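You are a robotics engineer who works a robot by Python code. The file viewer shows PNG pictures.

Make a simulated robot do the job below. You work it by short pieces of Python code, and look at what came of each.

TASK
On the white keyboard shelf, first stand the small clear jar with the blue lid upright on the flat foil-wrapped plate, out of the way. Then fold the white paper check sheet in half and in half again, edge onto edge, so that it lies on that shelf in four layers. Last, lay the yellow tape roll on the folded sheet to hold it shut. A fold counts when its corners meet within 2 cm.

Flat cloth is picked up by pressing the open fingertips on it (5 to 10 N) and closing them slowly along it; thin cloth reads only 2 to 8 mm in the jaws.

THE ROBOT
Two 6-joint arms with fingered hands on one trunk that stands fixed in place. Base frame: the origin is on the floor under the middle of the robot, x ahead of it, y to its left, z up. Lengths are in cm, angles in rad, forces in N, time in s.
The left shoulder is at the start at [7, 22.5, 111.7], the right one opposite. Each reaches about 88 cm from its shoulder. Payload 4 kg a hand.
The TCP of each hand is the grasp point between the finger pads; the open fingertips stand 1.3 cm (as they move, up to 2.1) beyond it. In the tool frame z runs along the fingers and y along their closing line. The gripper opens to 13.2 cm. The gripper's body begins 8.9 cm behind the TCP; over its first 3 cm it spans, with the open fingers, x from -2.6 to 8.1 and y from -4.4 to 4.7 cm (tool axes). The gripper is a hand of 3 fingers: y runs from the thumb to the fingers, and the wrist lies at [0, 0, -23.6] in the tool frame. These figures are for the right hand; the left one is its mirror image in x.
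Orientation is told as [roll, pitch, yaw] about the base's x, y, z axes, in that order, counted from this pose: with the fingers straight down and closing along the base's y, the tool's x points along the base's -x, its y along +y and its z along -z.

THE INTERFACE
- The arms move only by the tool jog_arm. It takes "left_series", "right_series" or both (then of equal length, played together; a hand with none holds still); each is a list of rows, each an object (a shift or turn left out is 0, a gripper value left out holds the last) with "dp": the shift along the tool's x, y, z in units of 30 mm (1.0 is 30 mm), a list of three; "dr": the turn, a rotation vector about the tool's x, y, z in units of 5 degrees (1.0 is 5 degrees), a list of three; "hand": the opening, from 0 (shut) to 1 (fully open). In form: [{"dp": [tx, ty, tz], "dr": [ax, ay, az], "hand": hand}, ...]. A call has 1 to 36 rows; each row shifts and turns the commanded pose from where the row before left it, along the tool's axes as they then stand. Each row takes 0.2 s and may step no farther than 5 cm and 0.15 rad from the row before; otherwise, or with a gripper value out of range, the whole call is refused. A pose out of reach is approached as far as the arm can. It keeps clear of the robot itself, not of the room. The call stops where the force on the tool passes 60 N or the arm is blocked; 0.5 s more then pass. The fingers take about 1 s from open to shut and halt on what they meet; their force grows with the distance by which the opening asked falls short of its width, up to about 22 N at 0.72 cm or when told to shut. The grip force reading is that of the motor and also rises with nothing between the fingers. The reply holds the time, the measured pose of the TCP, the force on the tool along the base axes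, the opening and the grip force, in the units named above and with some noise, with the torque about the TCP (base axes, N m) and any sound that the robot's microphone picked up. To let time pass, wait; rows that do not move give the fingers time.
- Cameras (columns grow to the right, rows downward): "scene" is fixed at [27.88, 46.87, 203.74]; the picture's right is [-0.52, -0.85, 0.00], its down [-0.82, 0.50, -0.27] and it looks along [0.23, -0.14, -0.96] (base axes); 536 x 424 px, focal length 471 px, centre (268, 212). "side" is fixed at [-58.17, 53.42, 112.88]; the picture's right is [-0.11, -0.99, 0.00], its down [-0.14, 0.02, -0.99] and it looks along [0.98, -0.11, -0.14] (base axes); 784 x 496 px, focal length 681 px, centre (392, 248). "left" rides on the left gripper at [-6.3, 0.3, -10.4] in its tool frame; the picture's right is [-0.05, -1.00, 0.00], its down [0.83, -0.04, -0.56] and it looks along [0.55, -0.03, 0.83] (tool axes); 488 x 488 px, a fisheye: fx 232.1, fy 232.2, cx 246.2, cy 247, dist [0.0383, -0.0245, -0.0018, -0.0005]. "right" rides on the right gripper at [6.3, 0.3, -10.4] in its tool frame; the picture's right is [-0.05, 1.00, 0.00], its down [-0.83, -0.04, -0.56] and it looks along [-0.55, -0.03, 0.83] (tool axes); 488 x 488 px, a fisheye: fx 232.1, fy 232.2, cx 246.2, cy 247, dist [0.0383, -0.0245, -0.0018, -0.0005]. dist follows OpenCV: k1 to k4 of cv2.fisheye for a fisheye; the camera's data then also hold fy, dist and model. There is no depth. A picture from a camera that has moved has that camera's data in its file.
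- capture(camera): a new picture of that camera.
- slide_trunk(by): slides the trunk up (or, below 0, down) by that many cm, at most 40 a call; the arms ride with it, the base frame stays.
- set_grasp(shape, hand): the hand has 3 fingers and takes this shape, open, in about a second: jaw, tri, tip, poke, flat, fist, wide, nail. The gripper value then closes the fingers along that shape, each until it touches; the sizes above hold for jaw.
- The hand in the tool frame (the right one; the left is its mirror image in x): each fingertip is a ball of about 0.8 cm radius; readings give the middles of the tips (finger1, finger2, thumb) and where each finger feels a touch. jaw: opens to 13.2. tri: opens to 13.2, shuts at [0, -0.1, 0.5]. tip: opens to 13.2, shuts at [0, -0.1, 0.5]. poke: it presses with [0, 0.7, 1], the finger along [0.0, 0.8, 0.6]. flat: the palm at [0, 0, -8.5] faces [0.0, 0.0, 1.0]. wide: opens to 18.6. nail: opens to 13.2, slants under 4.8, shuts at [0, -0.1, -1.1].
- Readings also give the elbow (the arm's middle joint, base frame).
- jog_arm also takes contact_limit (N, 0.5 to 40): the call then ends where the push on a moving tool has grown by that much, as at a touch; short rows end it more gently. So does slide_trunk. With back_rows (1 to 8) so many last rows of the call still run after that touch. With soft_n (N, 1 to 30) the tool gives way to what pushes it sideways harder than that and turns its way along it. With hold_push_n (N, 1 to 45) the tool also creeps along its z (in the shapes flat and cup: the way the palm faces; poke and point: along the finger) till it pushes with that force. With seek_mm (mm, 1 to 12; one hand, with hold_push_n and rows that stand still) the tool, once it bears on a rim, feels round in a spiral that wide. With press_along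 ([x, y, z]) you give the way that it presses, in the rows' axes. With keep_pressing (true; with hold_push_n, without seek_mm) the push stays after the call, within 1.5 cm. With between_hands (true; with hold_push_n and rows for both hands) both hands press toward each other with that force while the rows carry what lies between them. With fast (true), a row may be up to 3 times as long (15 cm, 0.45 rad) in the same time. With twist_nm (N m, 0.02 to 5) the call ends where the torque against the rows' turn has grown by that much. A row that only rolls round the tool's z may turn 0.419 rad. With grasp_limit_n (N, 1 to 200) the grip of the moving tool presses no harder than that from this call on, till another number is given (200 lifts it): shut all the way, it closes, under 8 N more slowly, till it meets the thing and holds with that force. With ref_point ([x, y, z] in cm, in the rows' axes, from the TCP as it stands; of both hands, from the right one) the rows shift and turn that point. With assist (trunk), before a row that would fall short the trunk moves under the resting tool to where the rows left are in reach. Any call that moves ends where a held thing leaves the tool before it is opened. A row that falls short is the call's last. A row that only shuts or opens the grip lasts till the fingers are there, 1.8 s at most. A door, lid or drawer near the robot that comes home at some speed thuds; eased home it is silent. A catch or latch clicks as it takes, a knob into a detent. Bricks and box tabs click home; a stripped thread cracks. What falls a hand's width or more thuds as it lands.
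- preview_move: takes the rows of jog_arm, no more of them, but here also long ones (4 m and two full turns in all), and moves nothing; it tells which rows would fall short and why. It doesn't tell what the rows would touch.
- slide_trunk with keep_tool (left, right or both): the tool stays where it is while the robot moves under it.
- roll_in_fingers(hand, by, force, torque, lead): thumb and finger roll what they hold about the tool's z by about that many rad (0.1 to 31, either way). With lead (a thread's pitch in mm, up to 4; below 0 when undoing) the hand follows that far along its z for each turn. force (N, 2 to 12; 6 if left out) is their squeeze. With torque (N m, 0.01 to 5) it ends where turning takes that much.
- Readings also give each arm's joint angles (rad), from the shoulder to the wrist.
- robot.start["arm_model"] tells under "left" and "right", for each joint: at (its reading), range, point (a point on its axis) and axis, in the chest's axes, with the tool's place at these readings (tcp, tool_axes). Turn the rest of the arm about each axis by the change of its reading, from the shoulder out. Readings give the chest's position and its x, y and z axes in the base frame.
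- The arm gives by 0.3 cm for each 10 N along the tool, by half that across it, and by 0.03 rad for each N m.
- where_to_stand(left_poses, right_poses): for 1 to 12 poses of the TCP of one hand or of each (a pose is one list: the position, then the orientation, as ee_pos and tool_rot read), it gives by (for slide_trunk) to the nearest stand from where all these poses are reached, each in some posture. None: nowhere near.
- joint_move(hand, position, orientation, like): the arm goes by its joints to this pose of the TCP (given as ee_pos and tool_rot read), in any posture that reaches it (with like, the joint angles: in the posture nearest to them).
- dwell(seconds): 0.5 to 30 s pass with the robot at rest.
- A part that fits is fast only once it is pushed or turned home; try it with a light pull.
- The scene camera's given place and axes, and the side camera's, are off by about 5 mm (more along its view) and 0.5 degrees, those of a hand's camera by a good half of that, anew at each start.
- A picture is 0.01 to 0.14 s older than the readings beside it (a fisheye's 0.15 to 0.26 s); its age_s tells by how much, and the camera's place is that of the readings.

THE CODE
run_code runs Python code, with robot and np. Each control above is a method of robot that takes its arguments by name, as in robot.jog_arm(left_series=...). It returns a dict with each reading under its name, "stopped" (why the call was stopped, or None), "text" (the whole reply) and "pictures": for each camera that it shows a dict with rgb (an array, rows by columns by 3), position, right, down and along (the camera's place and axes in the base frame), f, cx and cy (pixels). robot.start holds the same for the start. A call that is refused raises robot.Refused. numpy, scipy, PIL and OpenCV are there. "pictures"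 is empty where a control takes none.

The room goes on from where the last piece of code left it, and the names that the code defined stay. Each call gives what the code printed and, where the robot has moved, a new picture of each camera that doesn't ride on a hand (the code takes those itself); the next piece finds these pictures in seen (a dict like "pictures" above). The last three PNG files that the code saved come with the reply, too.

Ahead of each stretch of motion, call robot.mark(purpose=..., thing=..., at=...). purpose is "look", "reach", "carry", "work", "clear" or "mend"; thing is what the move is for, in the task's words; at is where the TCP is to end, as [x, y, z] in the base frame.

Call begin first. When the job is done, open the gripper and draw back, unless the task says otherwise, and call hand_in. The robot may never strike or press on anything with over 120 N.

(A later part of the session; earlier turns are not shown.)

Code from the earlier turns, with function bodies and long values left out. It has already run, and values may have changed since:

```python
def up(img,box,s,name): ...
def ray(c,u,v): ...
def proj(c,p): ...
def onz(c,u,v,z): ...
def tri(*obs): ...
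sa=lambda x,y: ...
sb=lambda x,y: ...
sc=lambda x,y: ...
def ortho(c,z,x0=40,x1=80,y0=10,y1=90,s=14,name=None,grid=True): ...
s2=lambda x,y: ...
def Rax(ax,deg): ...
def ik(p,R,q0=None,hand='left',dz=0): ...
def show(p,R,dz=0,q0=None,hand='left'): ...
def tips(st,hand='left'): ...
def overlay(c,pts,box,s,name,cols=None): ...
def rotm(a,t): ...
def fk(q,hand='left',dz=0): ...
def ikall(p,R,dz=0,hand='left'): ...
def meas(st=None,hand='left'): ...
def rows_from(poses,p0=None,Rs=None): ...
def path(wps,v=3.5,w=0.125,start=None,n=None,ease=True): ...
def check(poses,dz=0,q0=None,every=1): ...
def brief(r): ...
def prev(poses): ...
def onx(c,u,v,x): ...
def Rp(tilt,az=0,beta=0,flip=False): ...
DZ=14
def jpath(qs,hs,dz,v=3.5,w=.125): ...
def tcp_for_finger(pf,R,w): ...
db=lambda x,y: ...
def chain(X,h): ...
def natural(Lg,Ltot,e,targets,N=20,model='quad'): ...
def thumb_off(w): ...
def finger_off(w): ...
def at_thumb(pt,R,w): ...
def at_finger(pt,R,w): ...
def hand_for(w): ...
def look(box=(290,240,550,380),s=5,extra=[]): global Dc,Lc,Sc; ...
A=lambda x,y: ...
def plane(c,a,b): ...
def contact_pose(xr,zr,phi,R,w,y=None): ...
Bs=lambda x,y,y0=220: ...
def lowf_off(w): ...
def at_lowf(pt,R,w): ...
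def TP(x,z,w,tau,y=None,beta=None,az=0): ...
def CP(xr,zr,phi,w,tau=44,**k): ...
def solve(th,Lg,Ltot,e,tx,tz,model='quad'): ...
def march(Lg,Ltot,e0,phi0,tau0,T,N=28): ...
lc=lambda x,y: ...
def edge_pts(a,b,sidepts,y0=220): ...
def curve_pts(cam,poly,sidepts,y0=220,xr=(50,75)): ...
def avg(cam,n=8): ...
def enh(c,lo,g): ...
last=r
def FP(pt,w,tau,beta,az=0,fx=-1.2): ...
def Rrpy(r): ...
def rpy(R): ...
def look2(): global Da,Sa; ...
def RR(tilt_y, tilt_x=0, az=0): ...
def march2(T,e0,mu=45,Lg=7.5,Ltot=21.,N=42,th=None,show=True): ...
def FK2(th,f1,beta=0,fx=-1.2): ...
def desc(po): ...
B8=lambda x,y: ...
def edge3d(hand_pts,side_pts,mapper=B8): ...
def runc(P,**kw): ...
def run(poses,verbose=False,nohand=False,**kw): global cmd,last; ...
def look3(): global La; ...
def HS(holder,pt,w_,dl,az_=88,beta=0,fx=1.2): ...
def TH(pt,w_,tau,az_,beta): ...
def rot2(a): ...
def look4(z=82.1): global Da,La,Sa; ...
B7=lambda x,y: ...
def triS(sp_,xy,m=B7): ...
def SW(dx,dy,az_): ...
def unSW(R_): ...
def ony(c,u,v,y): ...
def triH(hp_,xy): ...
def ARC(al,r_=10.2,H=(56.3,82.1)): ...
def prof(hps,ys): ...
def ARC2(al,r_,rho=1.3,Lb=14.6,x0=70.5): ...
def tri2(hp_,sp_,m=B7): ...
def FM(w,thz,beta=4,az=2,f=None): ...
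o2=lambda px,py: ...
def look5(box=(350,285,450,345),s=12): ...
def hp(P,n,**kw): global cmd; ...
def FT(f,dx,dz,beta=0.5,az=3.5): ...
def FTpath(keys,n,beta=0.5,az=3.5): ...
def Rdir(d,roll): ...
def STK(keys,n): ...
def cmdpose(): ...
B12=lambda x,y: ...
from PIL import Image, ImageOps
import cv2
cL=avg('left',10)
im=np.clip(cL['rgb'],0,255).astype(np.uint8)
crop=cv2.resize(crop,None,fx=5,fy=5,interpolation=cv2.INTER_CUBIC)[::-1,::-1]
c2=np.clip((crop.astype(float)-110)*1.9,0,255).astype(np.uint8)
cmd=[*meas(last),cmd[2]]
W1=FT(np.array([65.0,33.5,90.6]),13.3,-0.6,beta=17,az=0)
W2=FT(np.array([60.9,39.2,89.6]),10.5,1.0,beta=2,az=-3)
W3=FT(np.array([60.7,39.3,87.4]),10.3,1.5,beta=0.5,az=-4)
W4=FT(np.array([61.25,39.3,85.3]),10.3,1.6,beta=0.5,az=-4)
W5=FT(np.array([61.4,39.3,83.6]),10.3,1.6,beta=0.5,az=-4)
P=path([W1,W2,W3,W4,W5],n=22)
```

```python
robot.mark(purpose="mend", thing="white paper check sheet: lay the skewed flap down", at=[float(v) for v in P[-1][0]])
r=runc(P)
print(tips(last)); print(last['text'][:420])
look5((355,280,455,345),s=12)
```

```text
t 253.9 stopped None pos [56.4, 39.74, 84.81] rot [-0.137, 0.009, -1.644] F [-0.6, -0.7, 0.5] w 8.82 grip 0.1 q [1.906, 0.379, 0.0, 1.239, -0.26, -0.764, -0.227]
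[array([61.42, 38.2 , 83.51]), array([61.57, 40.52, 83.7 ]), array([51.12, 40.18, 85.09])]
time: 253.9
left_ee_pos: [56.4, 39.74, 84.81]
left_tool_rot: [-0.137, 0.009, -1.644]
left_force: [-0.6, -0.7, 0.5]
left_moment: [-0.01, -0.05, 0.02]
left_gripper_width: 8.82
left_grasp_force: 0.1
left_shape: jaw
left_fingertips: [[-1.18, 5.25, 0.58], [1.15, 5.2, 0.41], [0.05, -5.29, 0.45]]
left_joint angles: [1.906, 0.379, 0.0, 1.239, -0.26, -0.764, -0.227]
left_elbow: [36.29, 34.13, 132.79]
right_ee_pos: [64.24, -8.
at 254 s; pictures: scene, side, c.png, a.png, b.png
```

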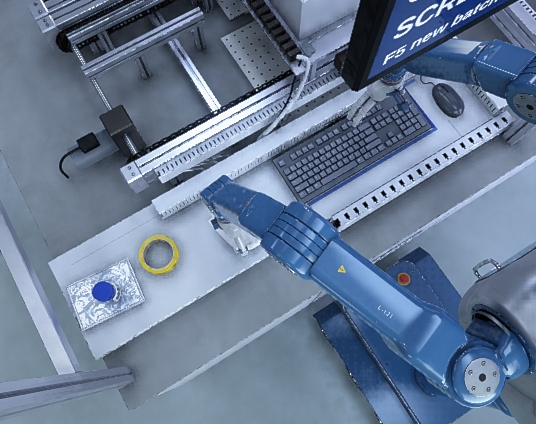

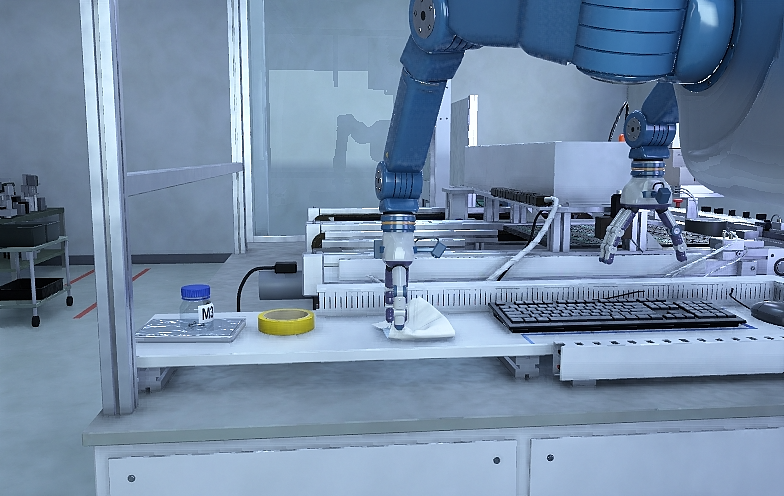

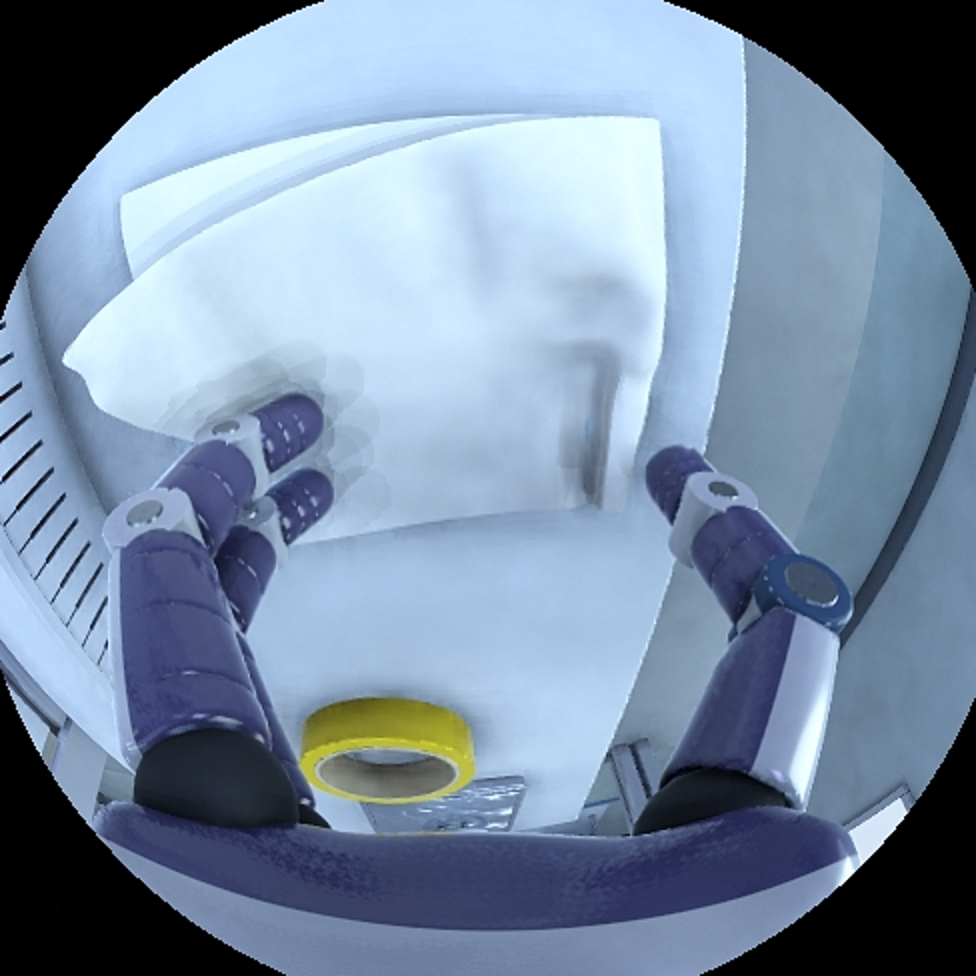

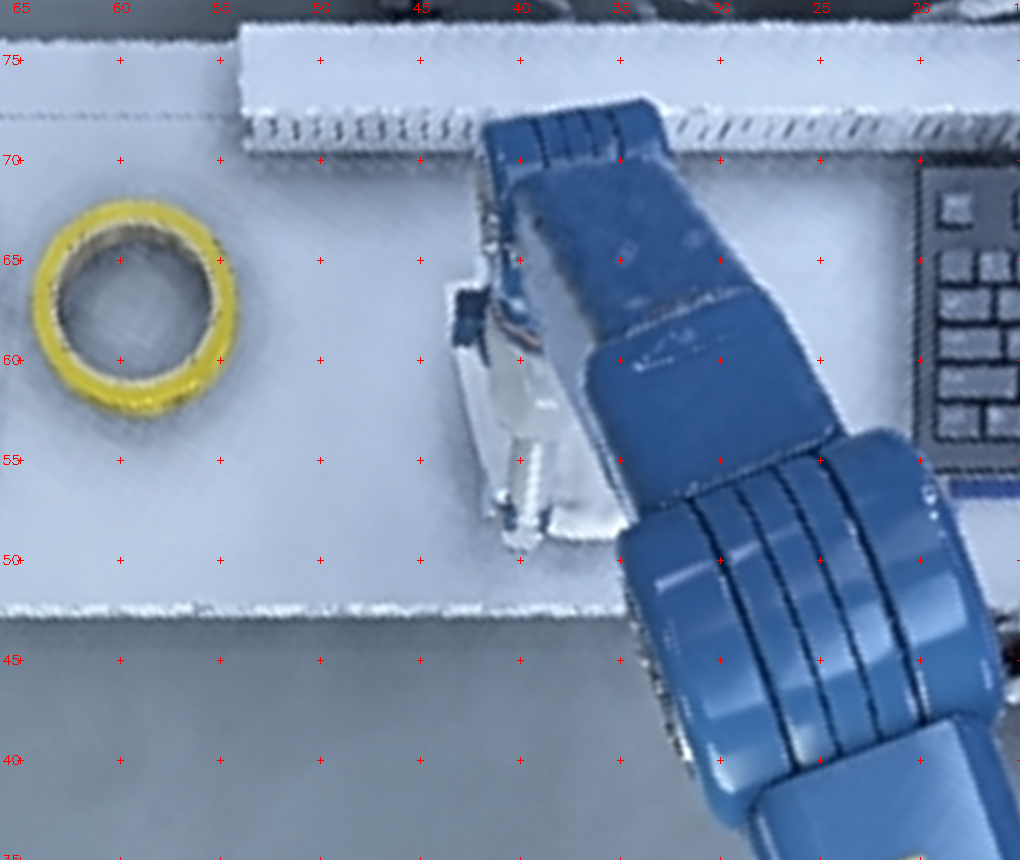

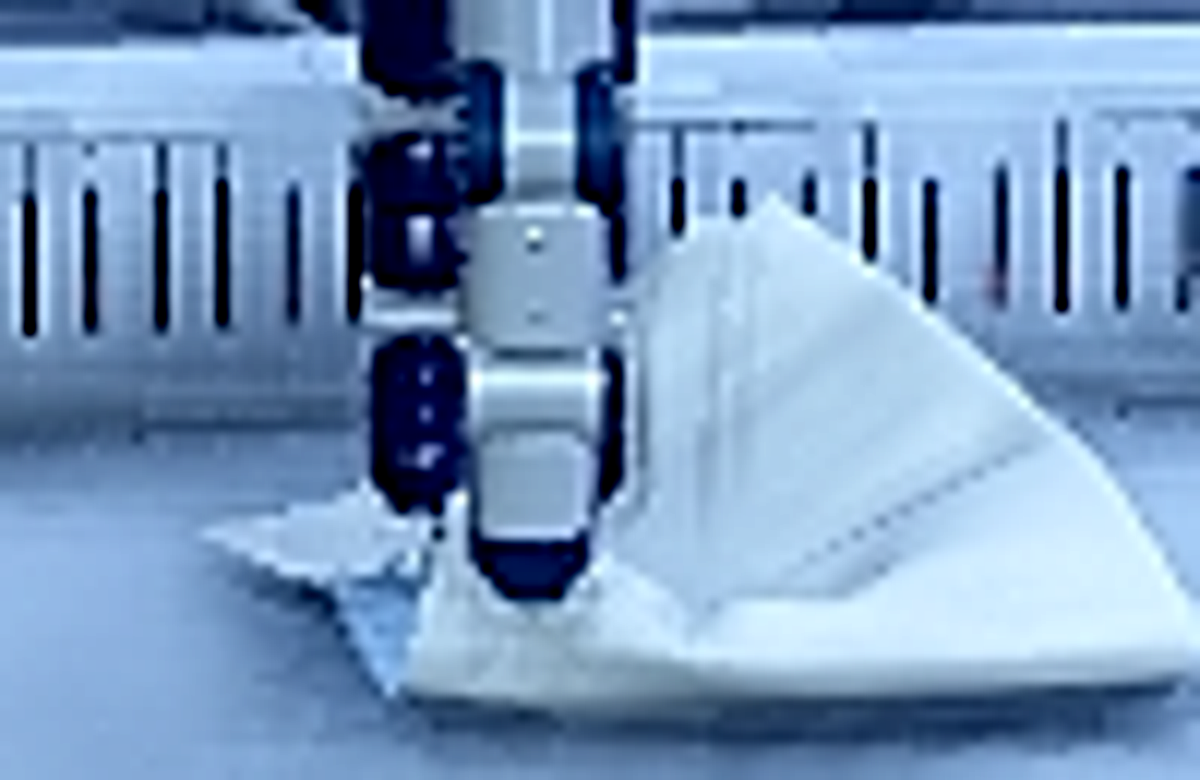

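```python
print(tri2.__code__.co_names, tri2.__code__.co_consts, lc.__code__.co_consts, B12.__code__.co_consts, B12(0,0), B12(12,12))
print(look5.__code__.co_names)
print('flap far-right',tri2((64,358),(770,195),B12))
print('fold right',tri2((659,120),(1195,672),B12))
print('fin peak',tri2((622,510),(462,495),B12))
cL=avg('left',10)
for nm,(u,v),z in [('base far right',(122,196),82.4),('fold right',(659,120),83.0)]:
    print(nm,onz(cL,u/2,v/2,z))
im=np.clip(cL['rgb'],0,255).astype(np.uint8)
crop=im[40:300,20:350]
crop=cv2.resize(crop,None,fx=4,fy=4,interpolation=cv2.INTER_CUBIC)
c2=np.clip((crop.astype(float)-150)*2.6,0,255).astype(np.uint8)
Image.fromarray(c2).save('d.png')
```

```text
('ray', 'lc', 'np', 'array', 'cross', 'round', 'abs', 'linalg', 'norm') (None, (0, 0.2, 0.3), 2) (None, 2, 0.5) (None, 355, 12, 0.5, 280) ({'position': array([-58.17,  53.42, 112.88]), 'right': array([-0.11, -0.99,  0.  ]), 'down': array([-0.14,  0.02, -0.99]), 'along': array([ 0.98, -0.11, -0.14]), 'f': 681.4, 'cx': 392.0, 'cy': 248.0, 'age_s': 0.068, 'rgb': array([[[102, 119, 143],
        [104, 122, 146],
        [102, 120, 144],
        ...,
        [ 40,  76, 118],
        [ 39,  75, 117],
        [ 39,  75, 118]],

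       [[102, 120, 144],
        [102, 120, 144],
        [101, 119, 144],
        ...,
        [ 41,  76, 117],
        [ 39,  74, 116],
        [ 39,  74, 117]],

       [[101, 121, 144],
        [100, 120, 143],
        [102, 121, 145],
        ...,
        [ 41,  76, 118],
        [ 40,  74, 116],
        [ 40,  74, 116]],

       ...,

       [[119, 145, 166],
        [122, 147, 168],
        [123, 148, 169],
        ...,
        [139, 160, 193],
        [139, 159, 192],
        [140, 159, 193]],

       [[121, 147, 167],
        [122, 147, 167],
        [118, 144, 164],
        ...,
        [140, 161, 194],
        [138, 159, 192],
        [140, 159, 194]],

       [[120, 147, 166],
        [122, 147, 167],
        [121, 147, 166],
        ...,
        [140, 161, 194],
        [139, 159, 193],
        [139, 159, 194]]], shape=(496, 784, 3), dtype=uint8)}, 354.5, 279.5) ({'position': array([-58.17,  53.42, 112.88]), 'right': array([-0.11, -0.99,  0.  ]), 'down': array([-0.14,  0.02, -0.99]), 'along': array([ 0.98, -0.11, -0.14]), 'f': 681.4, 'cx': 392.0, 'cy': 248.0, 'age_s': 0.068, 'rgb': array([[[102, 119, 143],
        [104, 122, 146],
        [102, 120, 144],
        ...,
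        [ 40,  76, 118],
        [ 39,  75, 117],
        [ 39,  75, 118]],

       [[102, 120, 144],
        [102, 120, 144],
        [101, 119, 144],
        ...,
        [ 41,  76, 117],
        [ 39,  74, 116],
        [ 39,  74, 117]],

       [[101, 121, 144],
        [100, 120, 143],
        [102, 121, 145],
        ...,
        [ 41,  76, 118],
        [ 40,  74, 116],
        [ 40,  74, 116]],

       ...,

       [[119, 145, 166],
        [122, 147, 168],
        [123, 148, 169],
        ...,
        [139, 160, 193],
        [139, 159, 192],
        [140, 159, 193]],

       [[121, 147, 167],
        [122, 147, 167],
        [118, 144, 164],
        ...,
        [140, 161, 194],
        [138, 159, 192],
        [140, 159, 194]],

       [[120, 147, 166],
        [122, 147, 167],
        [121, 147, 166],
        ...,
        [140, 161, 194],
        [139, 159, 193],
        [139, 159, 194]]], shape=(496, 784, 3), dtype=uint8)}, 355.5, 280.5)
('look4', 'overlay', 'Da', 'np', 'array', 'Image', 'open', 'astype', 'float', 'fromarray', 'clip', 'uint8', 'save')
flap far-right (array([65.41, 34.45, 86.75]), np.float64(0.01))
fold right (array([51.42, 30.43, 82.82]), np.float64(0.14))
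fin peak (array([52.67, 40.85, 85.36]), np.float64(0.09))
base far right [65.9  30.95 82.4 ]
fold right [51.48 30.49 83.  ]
at 254 s; pictures: d.png
```

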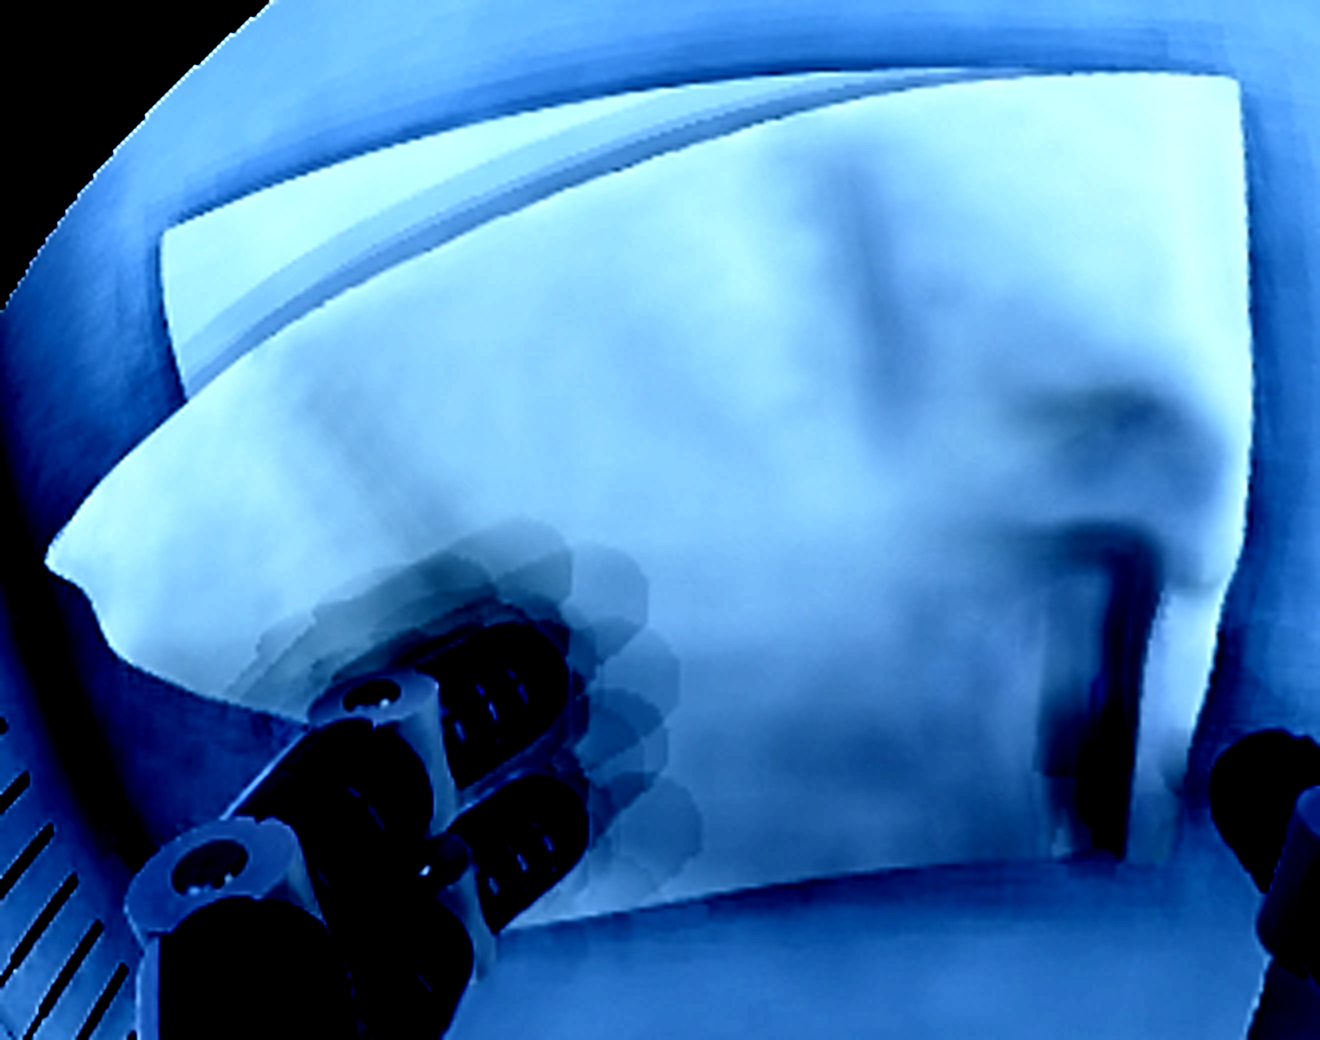

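```python
for nm,(u,v) in [('mid joint',(145,515)),('mid outer',(104,528)),('distal joint',(226,428)),('distal outer',(196,436)),('tip',(295,420))]:
    print(nm,ony(cL,u/2,v/2,37.25), ony(cL,u/2,v/2,38.2))
print('flap far-left', triS((200,535),(63.6,43.7),B12))
```

```text
mid joint [62.93 37.25 88.81] [64.22 38.2  87.37]
mid outer [63.82 37.25 89.09] [65.3  38.2  87.71]
distal joint [62.41 37.25 85.55] [63.57 38.2  83.35]
distal outer [63.15 37.25 85.75] [64.48 38.2  83.59]
tip [60.66 37.25 85.63] [61.4  38.2  83.45]
flap far-left (array([63.84, 43.7 , 81.99]), np.float64(0.18))
at 254 s; pictures: none, as the robot has not moved
```

```python
Wa=FT(np.array([62.2,39.25,83.35]),10.3,1.6,beta=0.5,az=-4.5)
Wb=FT(np.array([66.8,38.75,83.3]),10.3,1.6,beta=0.5,az=-7)
P=path([Wa,Wb],n=12)
check(P,DZ,every=3)
robot.mark(purpose="mend", thing="white paper check sheet: square its ends against the duct", at=[float(v) for v in P[-1][0]])
r=runc(P,nohand=True)
print(tips(last))
look5((355,280,455,345),s=12)
```

```text
0 [56.53 39.65 84.76] q [ 1.9   0.38  1.24 -0.26 -0.77 -0.22] dq 0.01 e 0.00 elb [ 39.  34. 132.] wr [ 60.  39. 108.]
3 [57.78 39.63 84.55] q [ 1.87  0.36  1.16 -0.23 -0.81 -0.26] dq 0.03 e 0.00 elb [ 40.  34. 131.] wr [ 61.  39. 108.]
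6 [59.34 39.55 84.53] q [ 1.82  0.34  1.07 -0.19 -0.86 -0.29] dq 0.03 e 0.00 elb [ 40.  33. 130.] wr [ 63.  39. 108.]
9 [61.11 39.42 84.52] q [ 1.77  0.31  0.94 -0.15 -0.93 -0.32] dq 0.04 e 0.00 elb [ 41.  32. 128.] wr [ 64.  39. 108.]
11 [61.82 39.36 84.52] q [ 1.74  0.3   0.89 -0.14 -0.96 -0.33] dq 0.02 e 0.00 elb [ 41.  32. 127.] wr [ 65.  39. 108.]
t 256.8 stopped None pos [61.7, 39.42, 84.51] rot [-0.145, 0.008, -1.696] F [0.4, 0.6, 0.8] w 8.8 grip 0.1 q [1.73, 0.3, 0.0, 0.866, -0.131, -0.97, -0.339]
[array([66.52, 37.55, 83.24]), array([66.89, 39.93, 83.36]), array([56.45, 40.13, 84.83])]
at 257 s; pictures: scene, side, c.png, a.png, b.png
```

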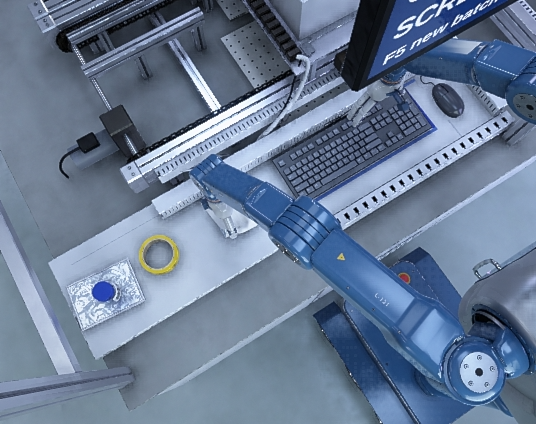

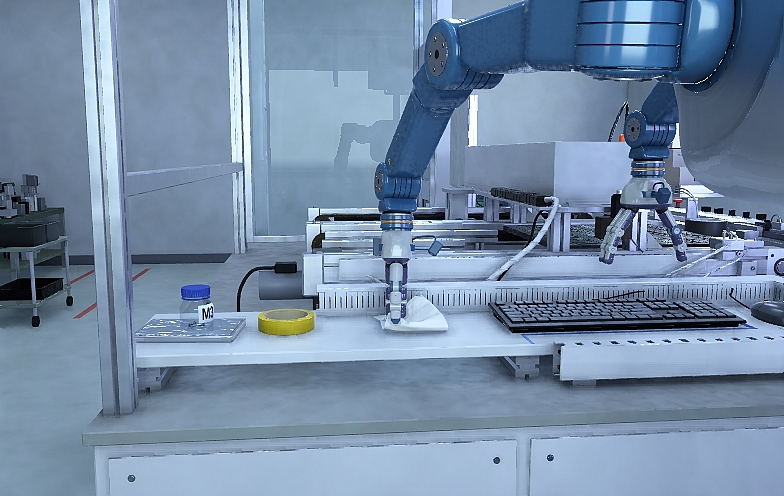

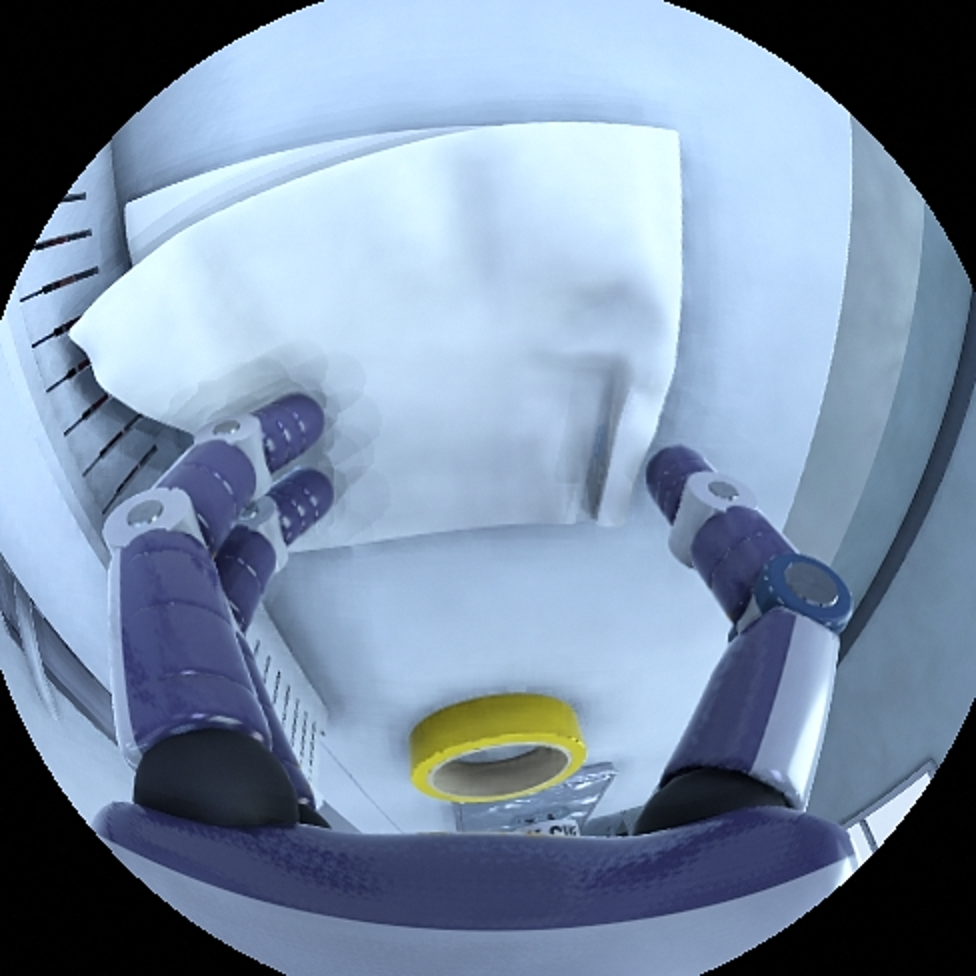

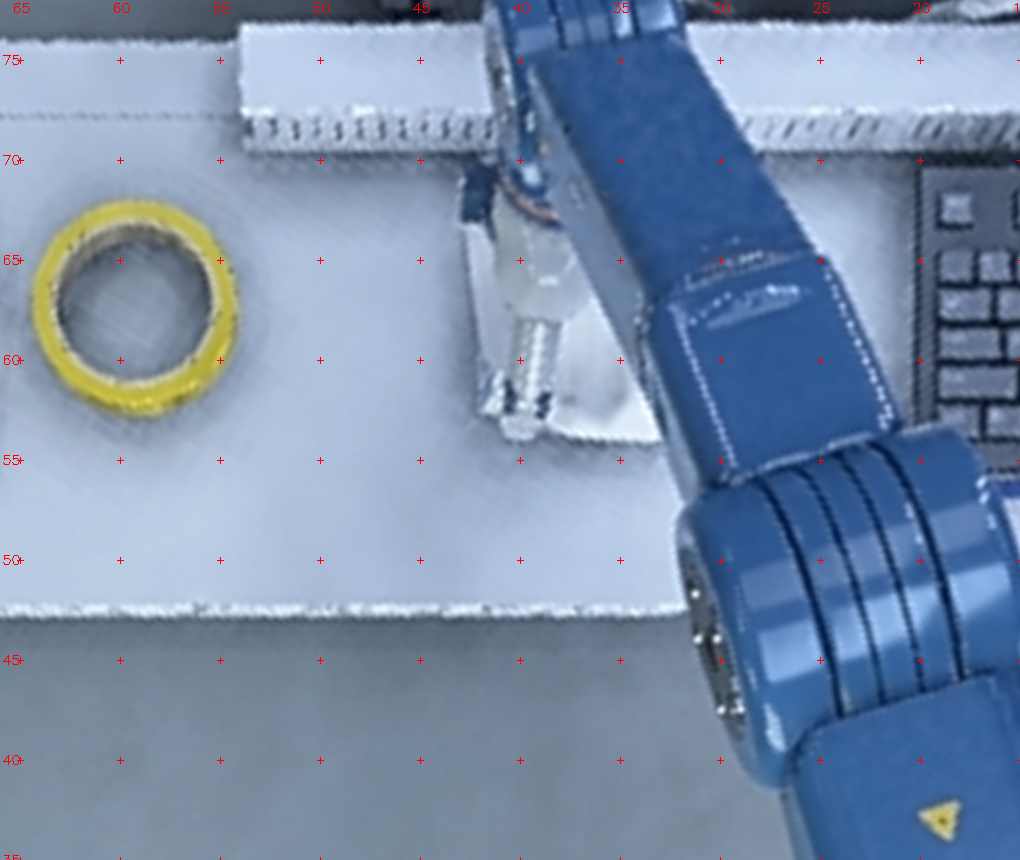

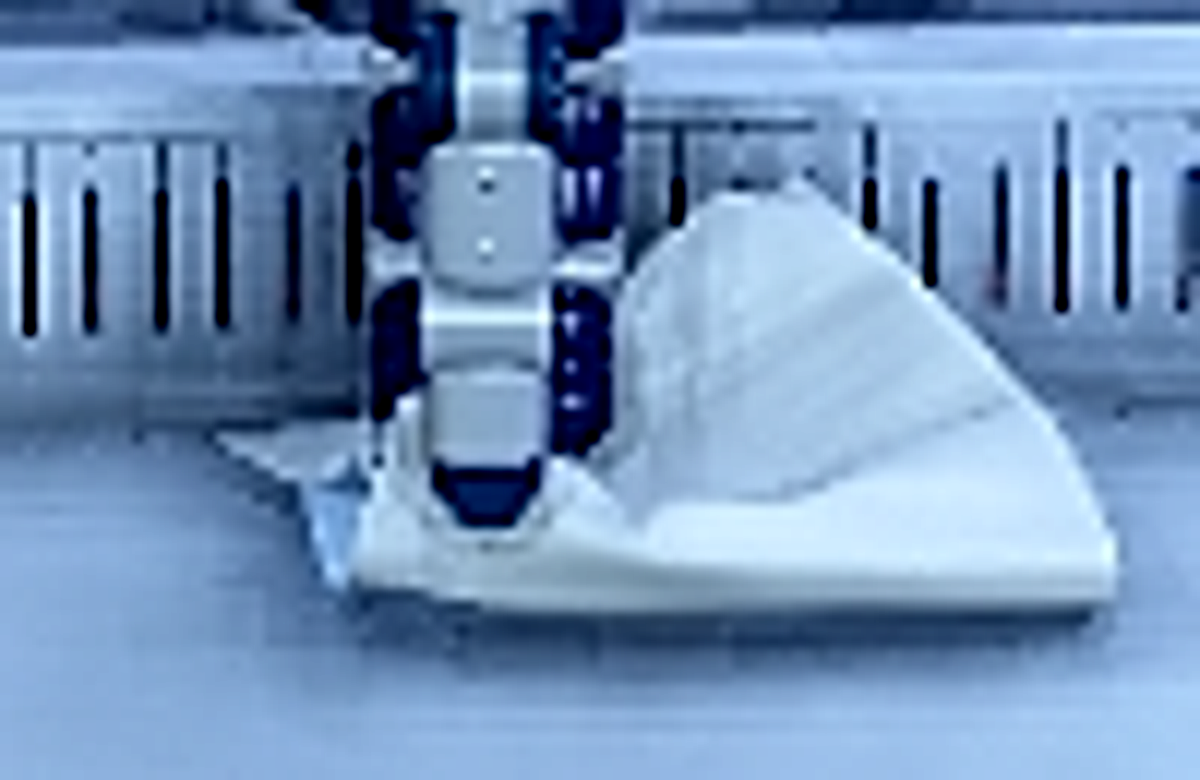

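```python
cL=avg('left',10)
print('flap far-right',tri2((71,333),(800,180),B12))
print('fold right',tri2((678,131),(1115,575),B12))
print('fin peak',tri2((623,524),(405,398),B12))
for nm,(u,v),z in [('base far right',(126,203),82.4),('wall foot',(112,140),82.0),('wall foot2',(120,200),82.0),('wall foot3',(325,703),82.0)]:
    print(nm,onz(cL,u/2,v/2,z))
print('flap far-left', triS((217,435),(69.3,43.0),B12))
print('base near-left', triS((335,585),(57.3,41.8),B12), o2(483,412))
print('left edge',o2(463,225),o2(478,385))
ortho(cL,82.6,x0=52,x1=73,y0=26,y1=48,s=45,name='d.png')
```

```text
flap far-right (array([70.61, 33.37, 85.94]), np.float64(0.21))
fold right (array([56.  , 30.82, 83.  ]), np.float64(0.01))
fin peak (array([58.24, 41.09, 85.48]), np.float64(0.16))
base far right [70.57 30.58 82.4 ]
wall foot [71.08 28.31 82.  ]
wall foot2 [71.02 30.33 82.  ]
wall foot3 [71.06 53.57 82.  ]
flap far-left (array([69.47, 43.01, 82.18]), np.float64(0.23))
base near-left (array([57.32, 41.83, 82.84]), np.float64(0.26)) (57.4, 41.85)
left edge (66.75, 42.85) (58.75, 42.1)
at 257 s; pictures: d.png
```

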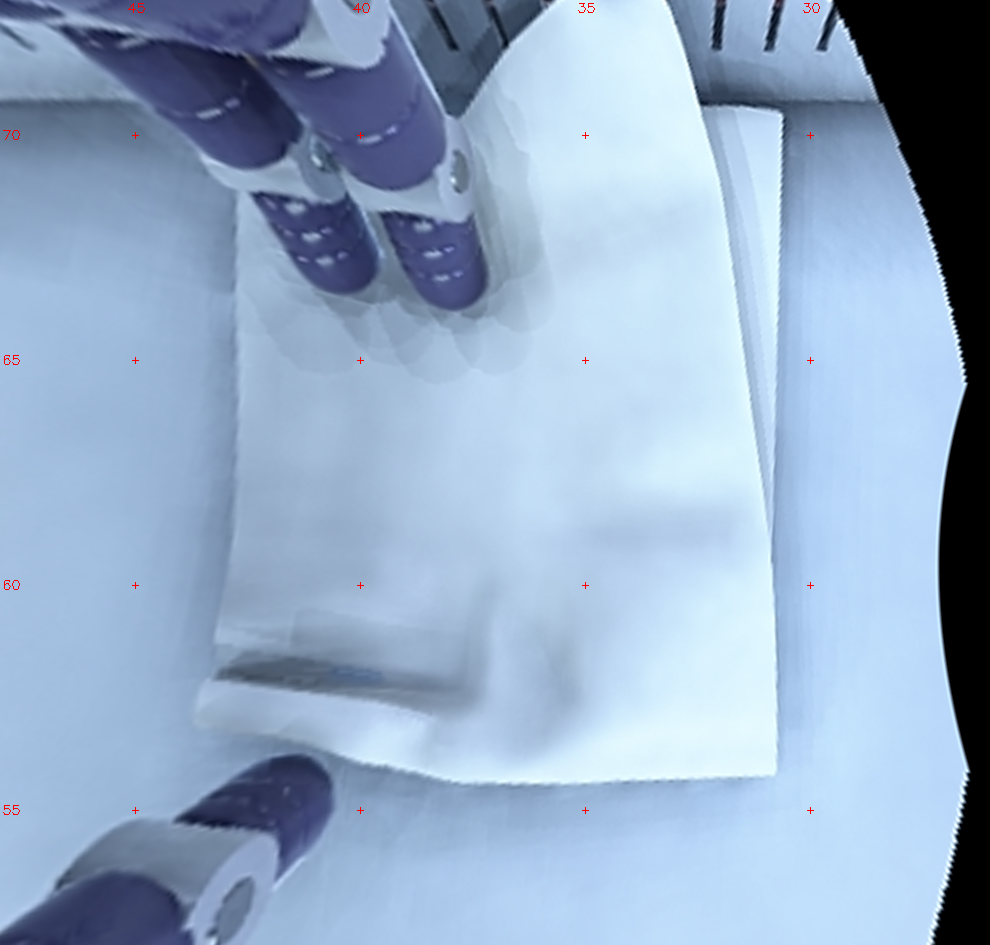

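```python
Wc=FT(np.array([66.85,38.7,83.1]),10.3,1.6,beta=0.0,az=-7.2)
Wd=FT(np.array([67.75,37.6,83.1]),10.3,1.6,beta=0.0,az=-12.5)
P=path([Wc],n=2)+path([Wd],start=Wc,n=8)
check(P,DZ,every=3)
robot.mark(purpose="work", thing="white paper check sheet: bring the flap's edge onto the lower edge", at=[float(v) for v in P[-1][0]])
r=hp(P,2.5,nohand=True)
print(tips(last)); print('reach' , 'out of reach' in last['text']); print(last['text'][-400:])
look5((355,280,455,345),s=12)
```

```text
0 [61.84 39.34 84.42] q [ 1.74  0.3   0.88 -0.13 -0.96 -0.34] dq 0.02 e 0.00 elb [ 41.  32. 127.] wr [ 65.  39. 108.]
3 [62.04 39.22 84.32] q [ 1.73  0.3   0.86 -0.12 -0.97 -0.36] dq 0.01 e 0.00 elb [ 41.  32. 127.] wr [ 65.  39. 108.]
6 [62.52 38.9  84.32] q [ 1.71  0.29  0.84 -0.12 -0.99 -0.4 ] dq 0.01 e 0.00 elb [ 41.  32. 126.] wr [ 66.  38. 108.]
9 [62.85 38.69 84.32] q [ 1.7   0.28  0.82 -0.12 -0.99 -0.42] dq 0.00 e 0.00 elb [ 41.  31. 126.] wr [ 66.  38. 108.]
t 259.3 stopped None pos [63.0, 38.92, 84.23] rot [-0.137, 0.001, -1.792] F [-1.5, 0.3, 2.5] w 8.8 grip 0.1 q [1.672, 0.278, 0.0, 0.756, -0.103, -1.019, -0.435]
[array([67.59, 36.7 , 82.91]), array([68.06, 38.99, 82.9 ]), array([57.84, 40.13, 84.51])]
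reach False
 [[1.19, 7.37, 0.55], [-1.25, 7.39, 0.52], [-0.05, -7.51, 0.43]]
right_joint angles: [2.025, -0.302, 0.0, 1.131, 0.155, -0.866, -1.384]
right_elbow: [36.02, -12.98, 136.62]
left joints allow a turn about the tool's z of: [2.443, -3.316]
trunk travel left (down, up): [-79.1, 4.9]
chest position: [2.36, 0.02, 125.83]
chest axes: [[0.9998, 0.0, -0.0186], [0.0, 1.0, 0.0002], [0.0186, -0.0002, 0.9998]]
at 259 s; pictures: scene, side, c.png, a.png, b.png
```

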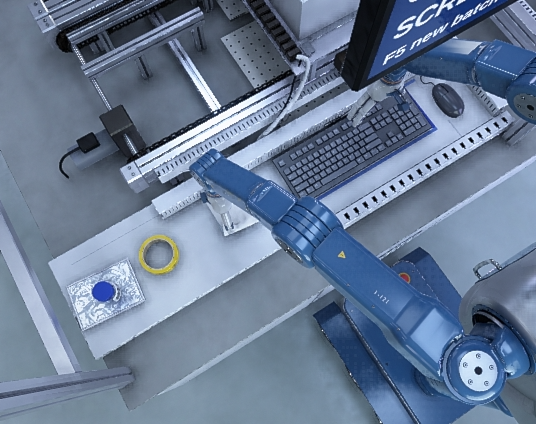

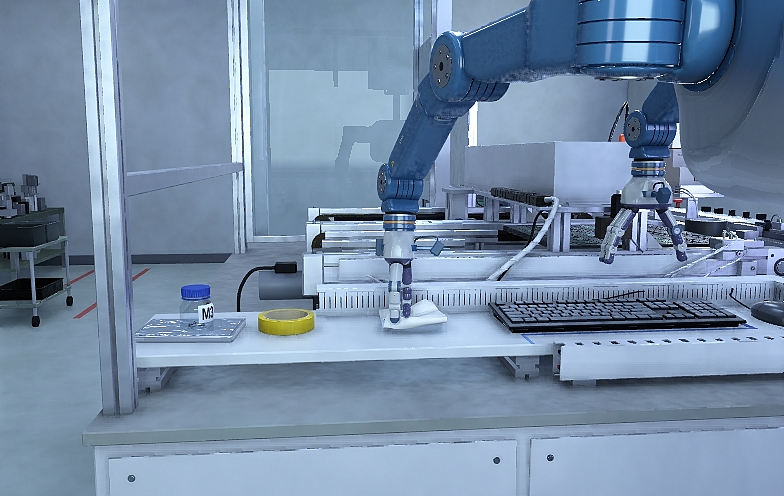

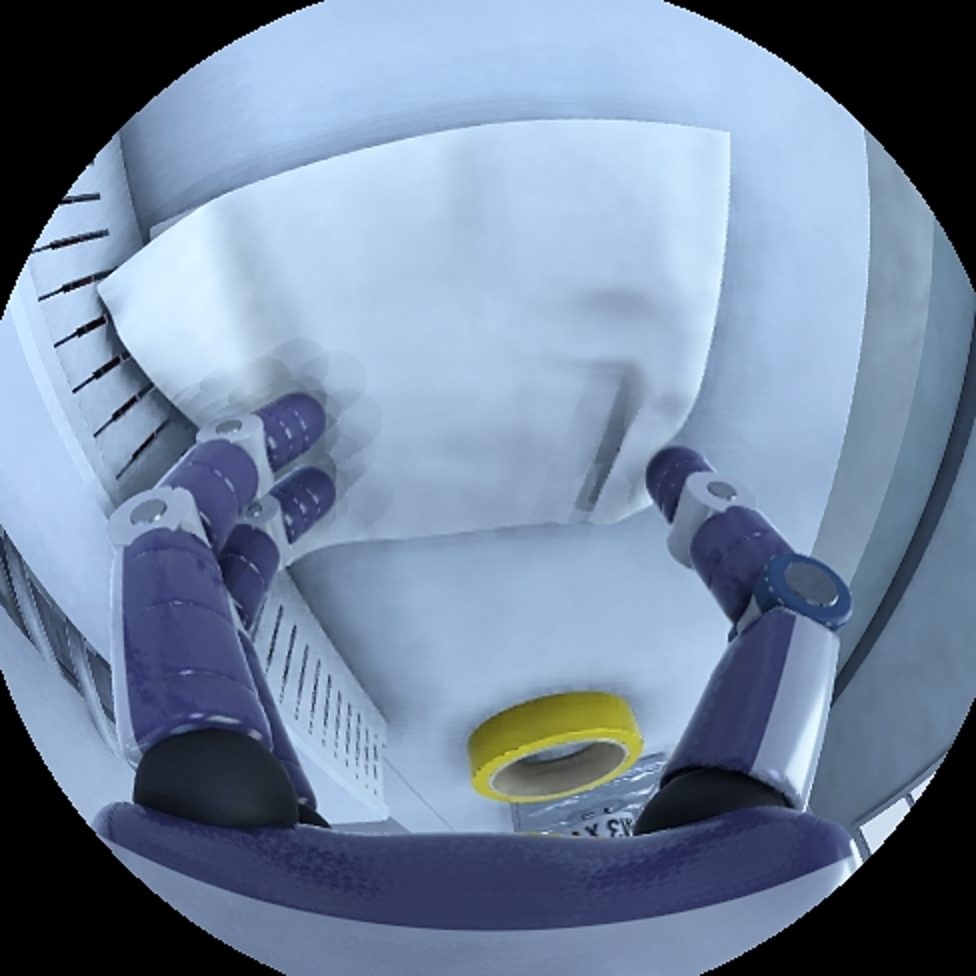

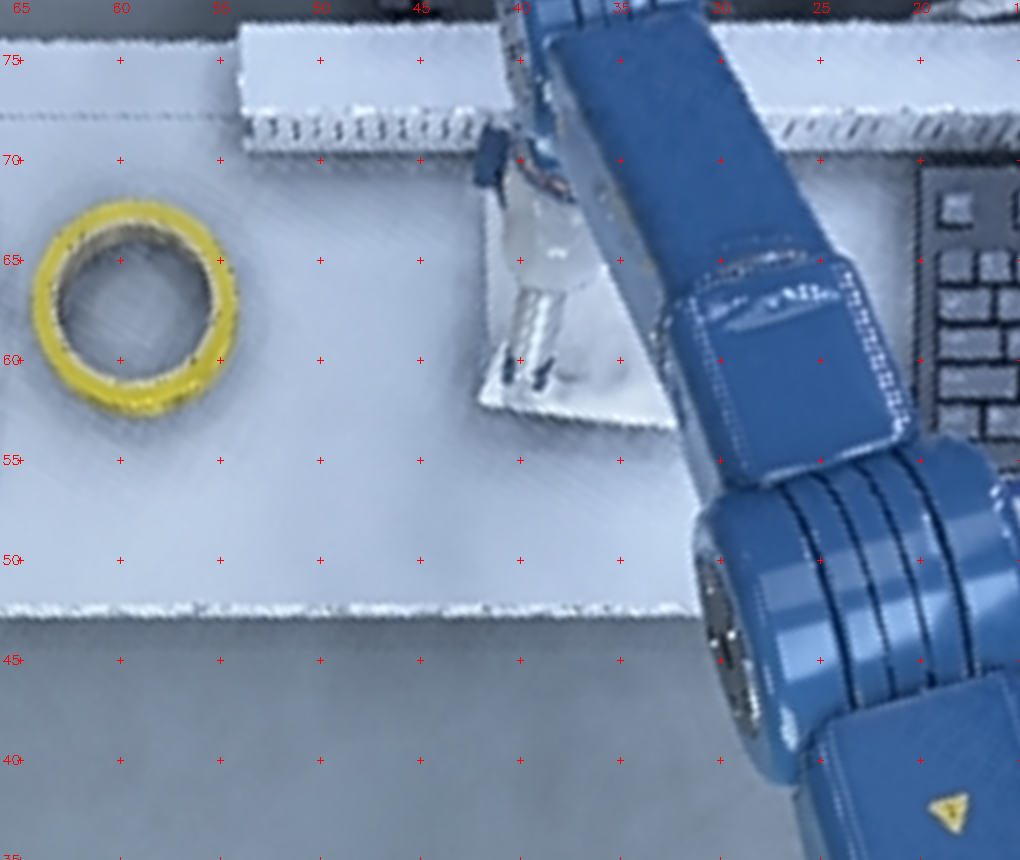

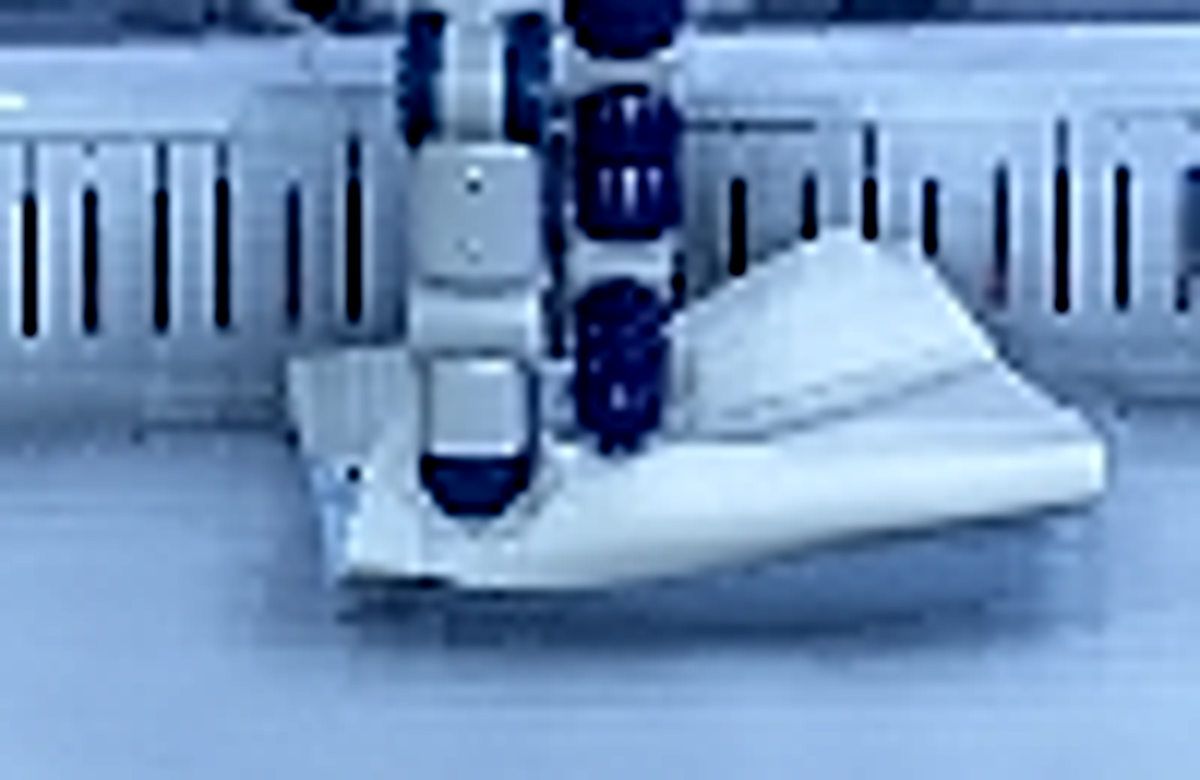

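```python
cL=avg('left',10)
print('flap far-right',tri2((98,287),(905,232),B12))
print('fold right',tri2((729,132),(1103,470),B12))
print('fin peak',tri2((612,524),(365,440),B12))
for nm,(u,v),z in [('base far right',(150,230),82.4),('wall foot',(120,140),82.0),('wall foot2',(143,225),82.0),('wall foot3',(387,722),82.0)]:
    print(nm,onz(cL,u/2,v/2,z))
print('flap far-left', triS((287,358),(70.5,42.0),B12))
print('base near-left', triS((335,575),o2(479,405),B12), o2(479,405))
print('left edge',o2(483,190),o2(488,365))
ortho(cL,83.0,x0=52,x1=73,y0=26,y1=48,s=45,name='d.png')
im=np.clip(cL['rgb'],0,255).astype(np.uint8)
crop=im[40:300,30:380]
crop=cv2.resize(crop,None,fx=4,fy=4,interpolation=cv2.INTER_CUBIC)
c2=np.clip((crop.astype(float)-130)*2.2,0,255).astype(np.uint8)
Image.fromarray(c2).save('e.png')
```

```text
flap far-right (array([70.67, 31.17, 84.95]), np.float64(0.25))
fold right (array([56.3 , 30.8 , 84.53]), np.float64(0.14))
fin peak (array([59.82, 41.25, 84.27]), np.float64(0.18))
base far right [70.35 30.2  82.4 ]
wall foot [70.92 27.01 82.  ]
wall foot2 [70.76 29.89 82.  ]
wall foot3 [70.92 53.79 82.  ]
flap far-left (array([70.31, 42.05, 83.22]), np.float64(0.48))
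base near-left (array([57.76, 42.08, 82.88]), np.float64(0.04)) (57.75, 42.05)
left edge (68.5, 41.85) (59.75, 41.6)
at 259 s; pictures: d.png, e.png
```

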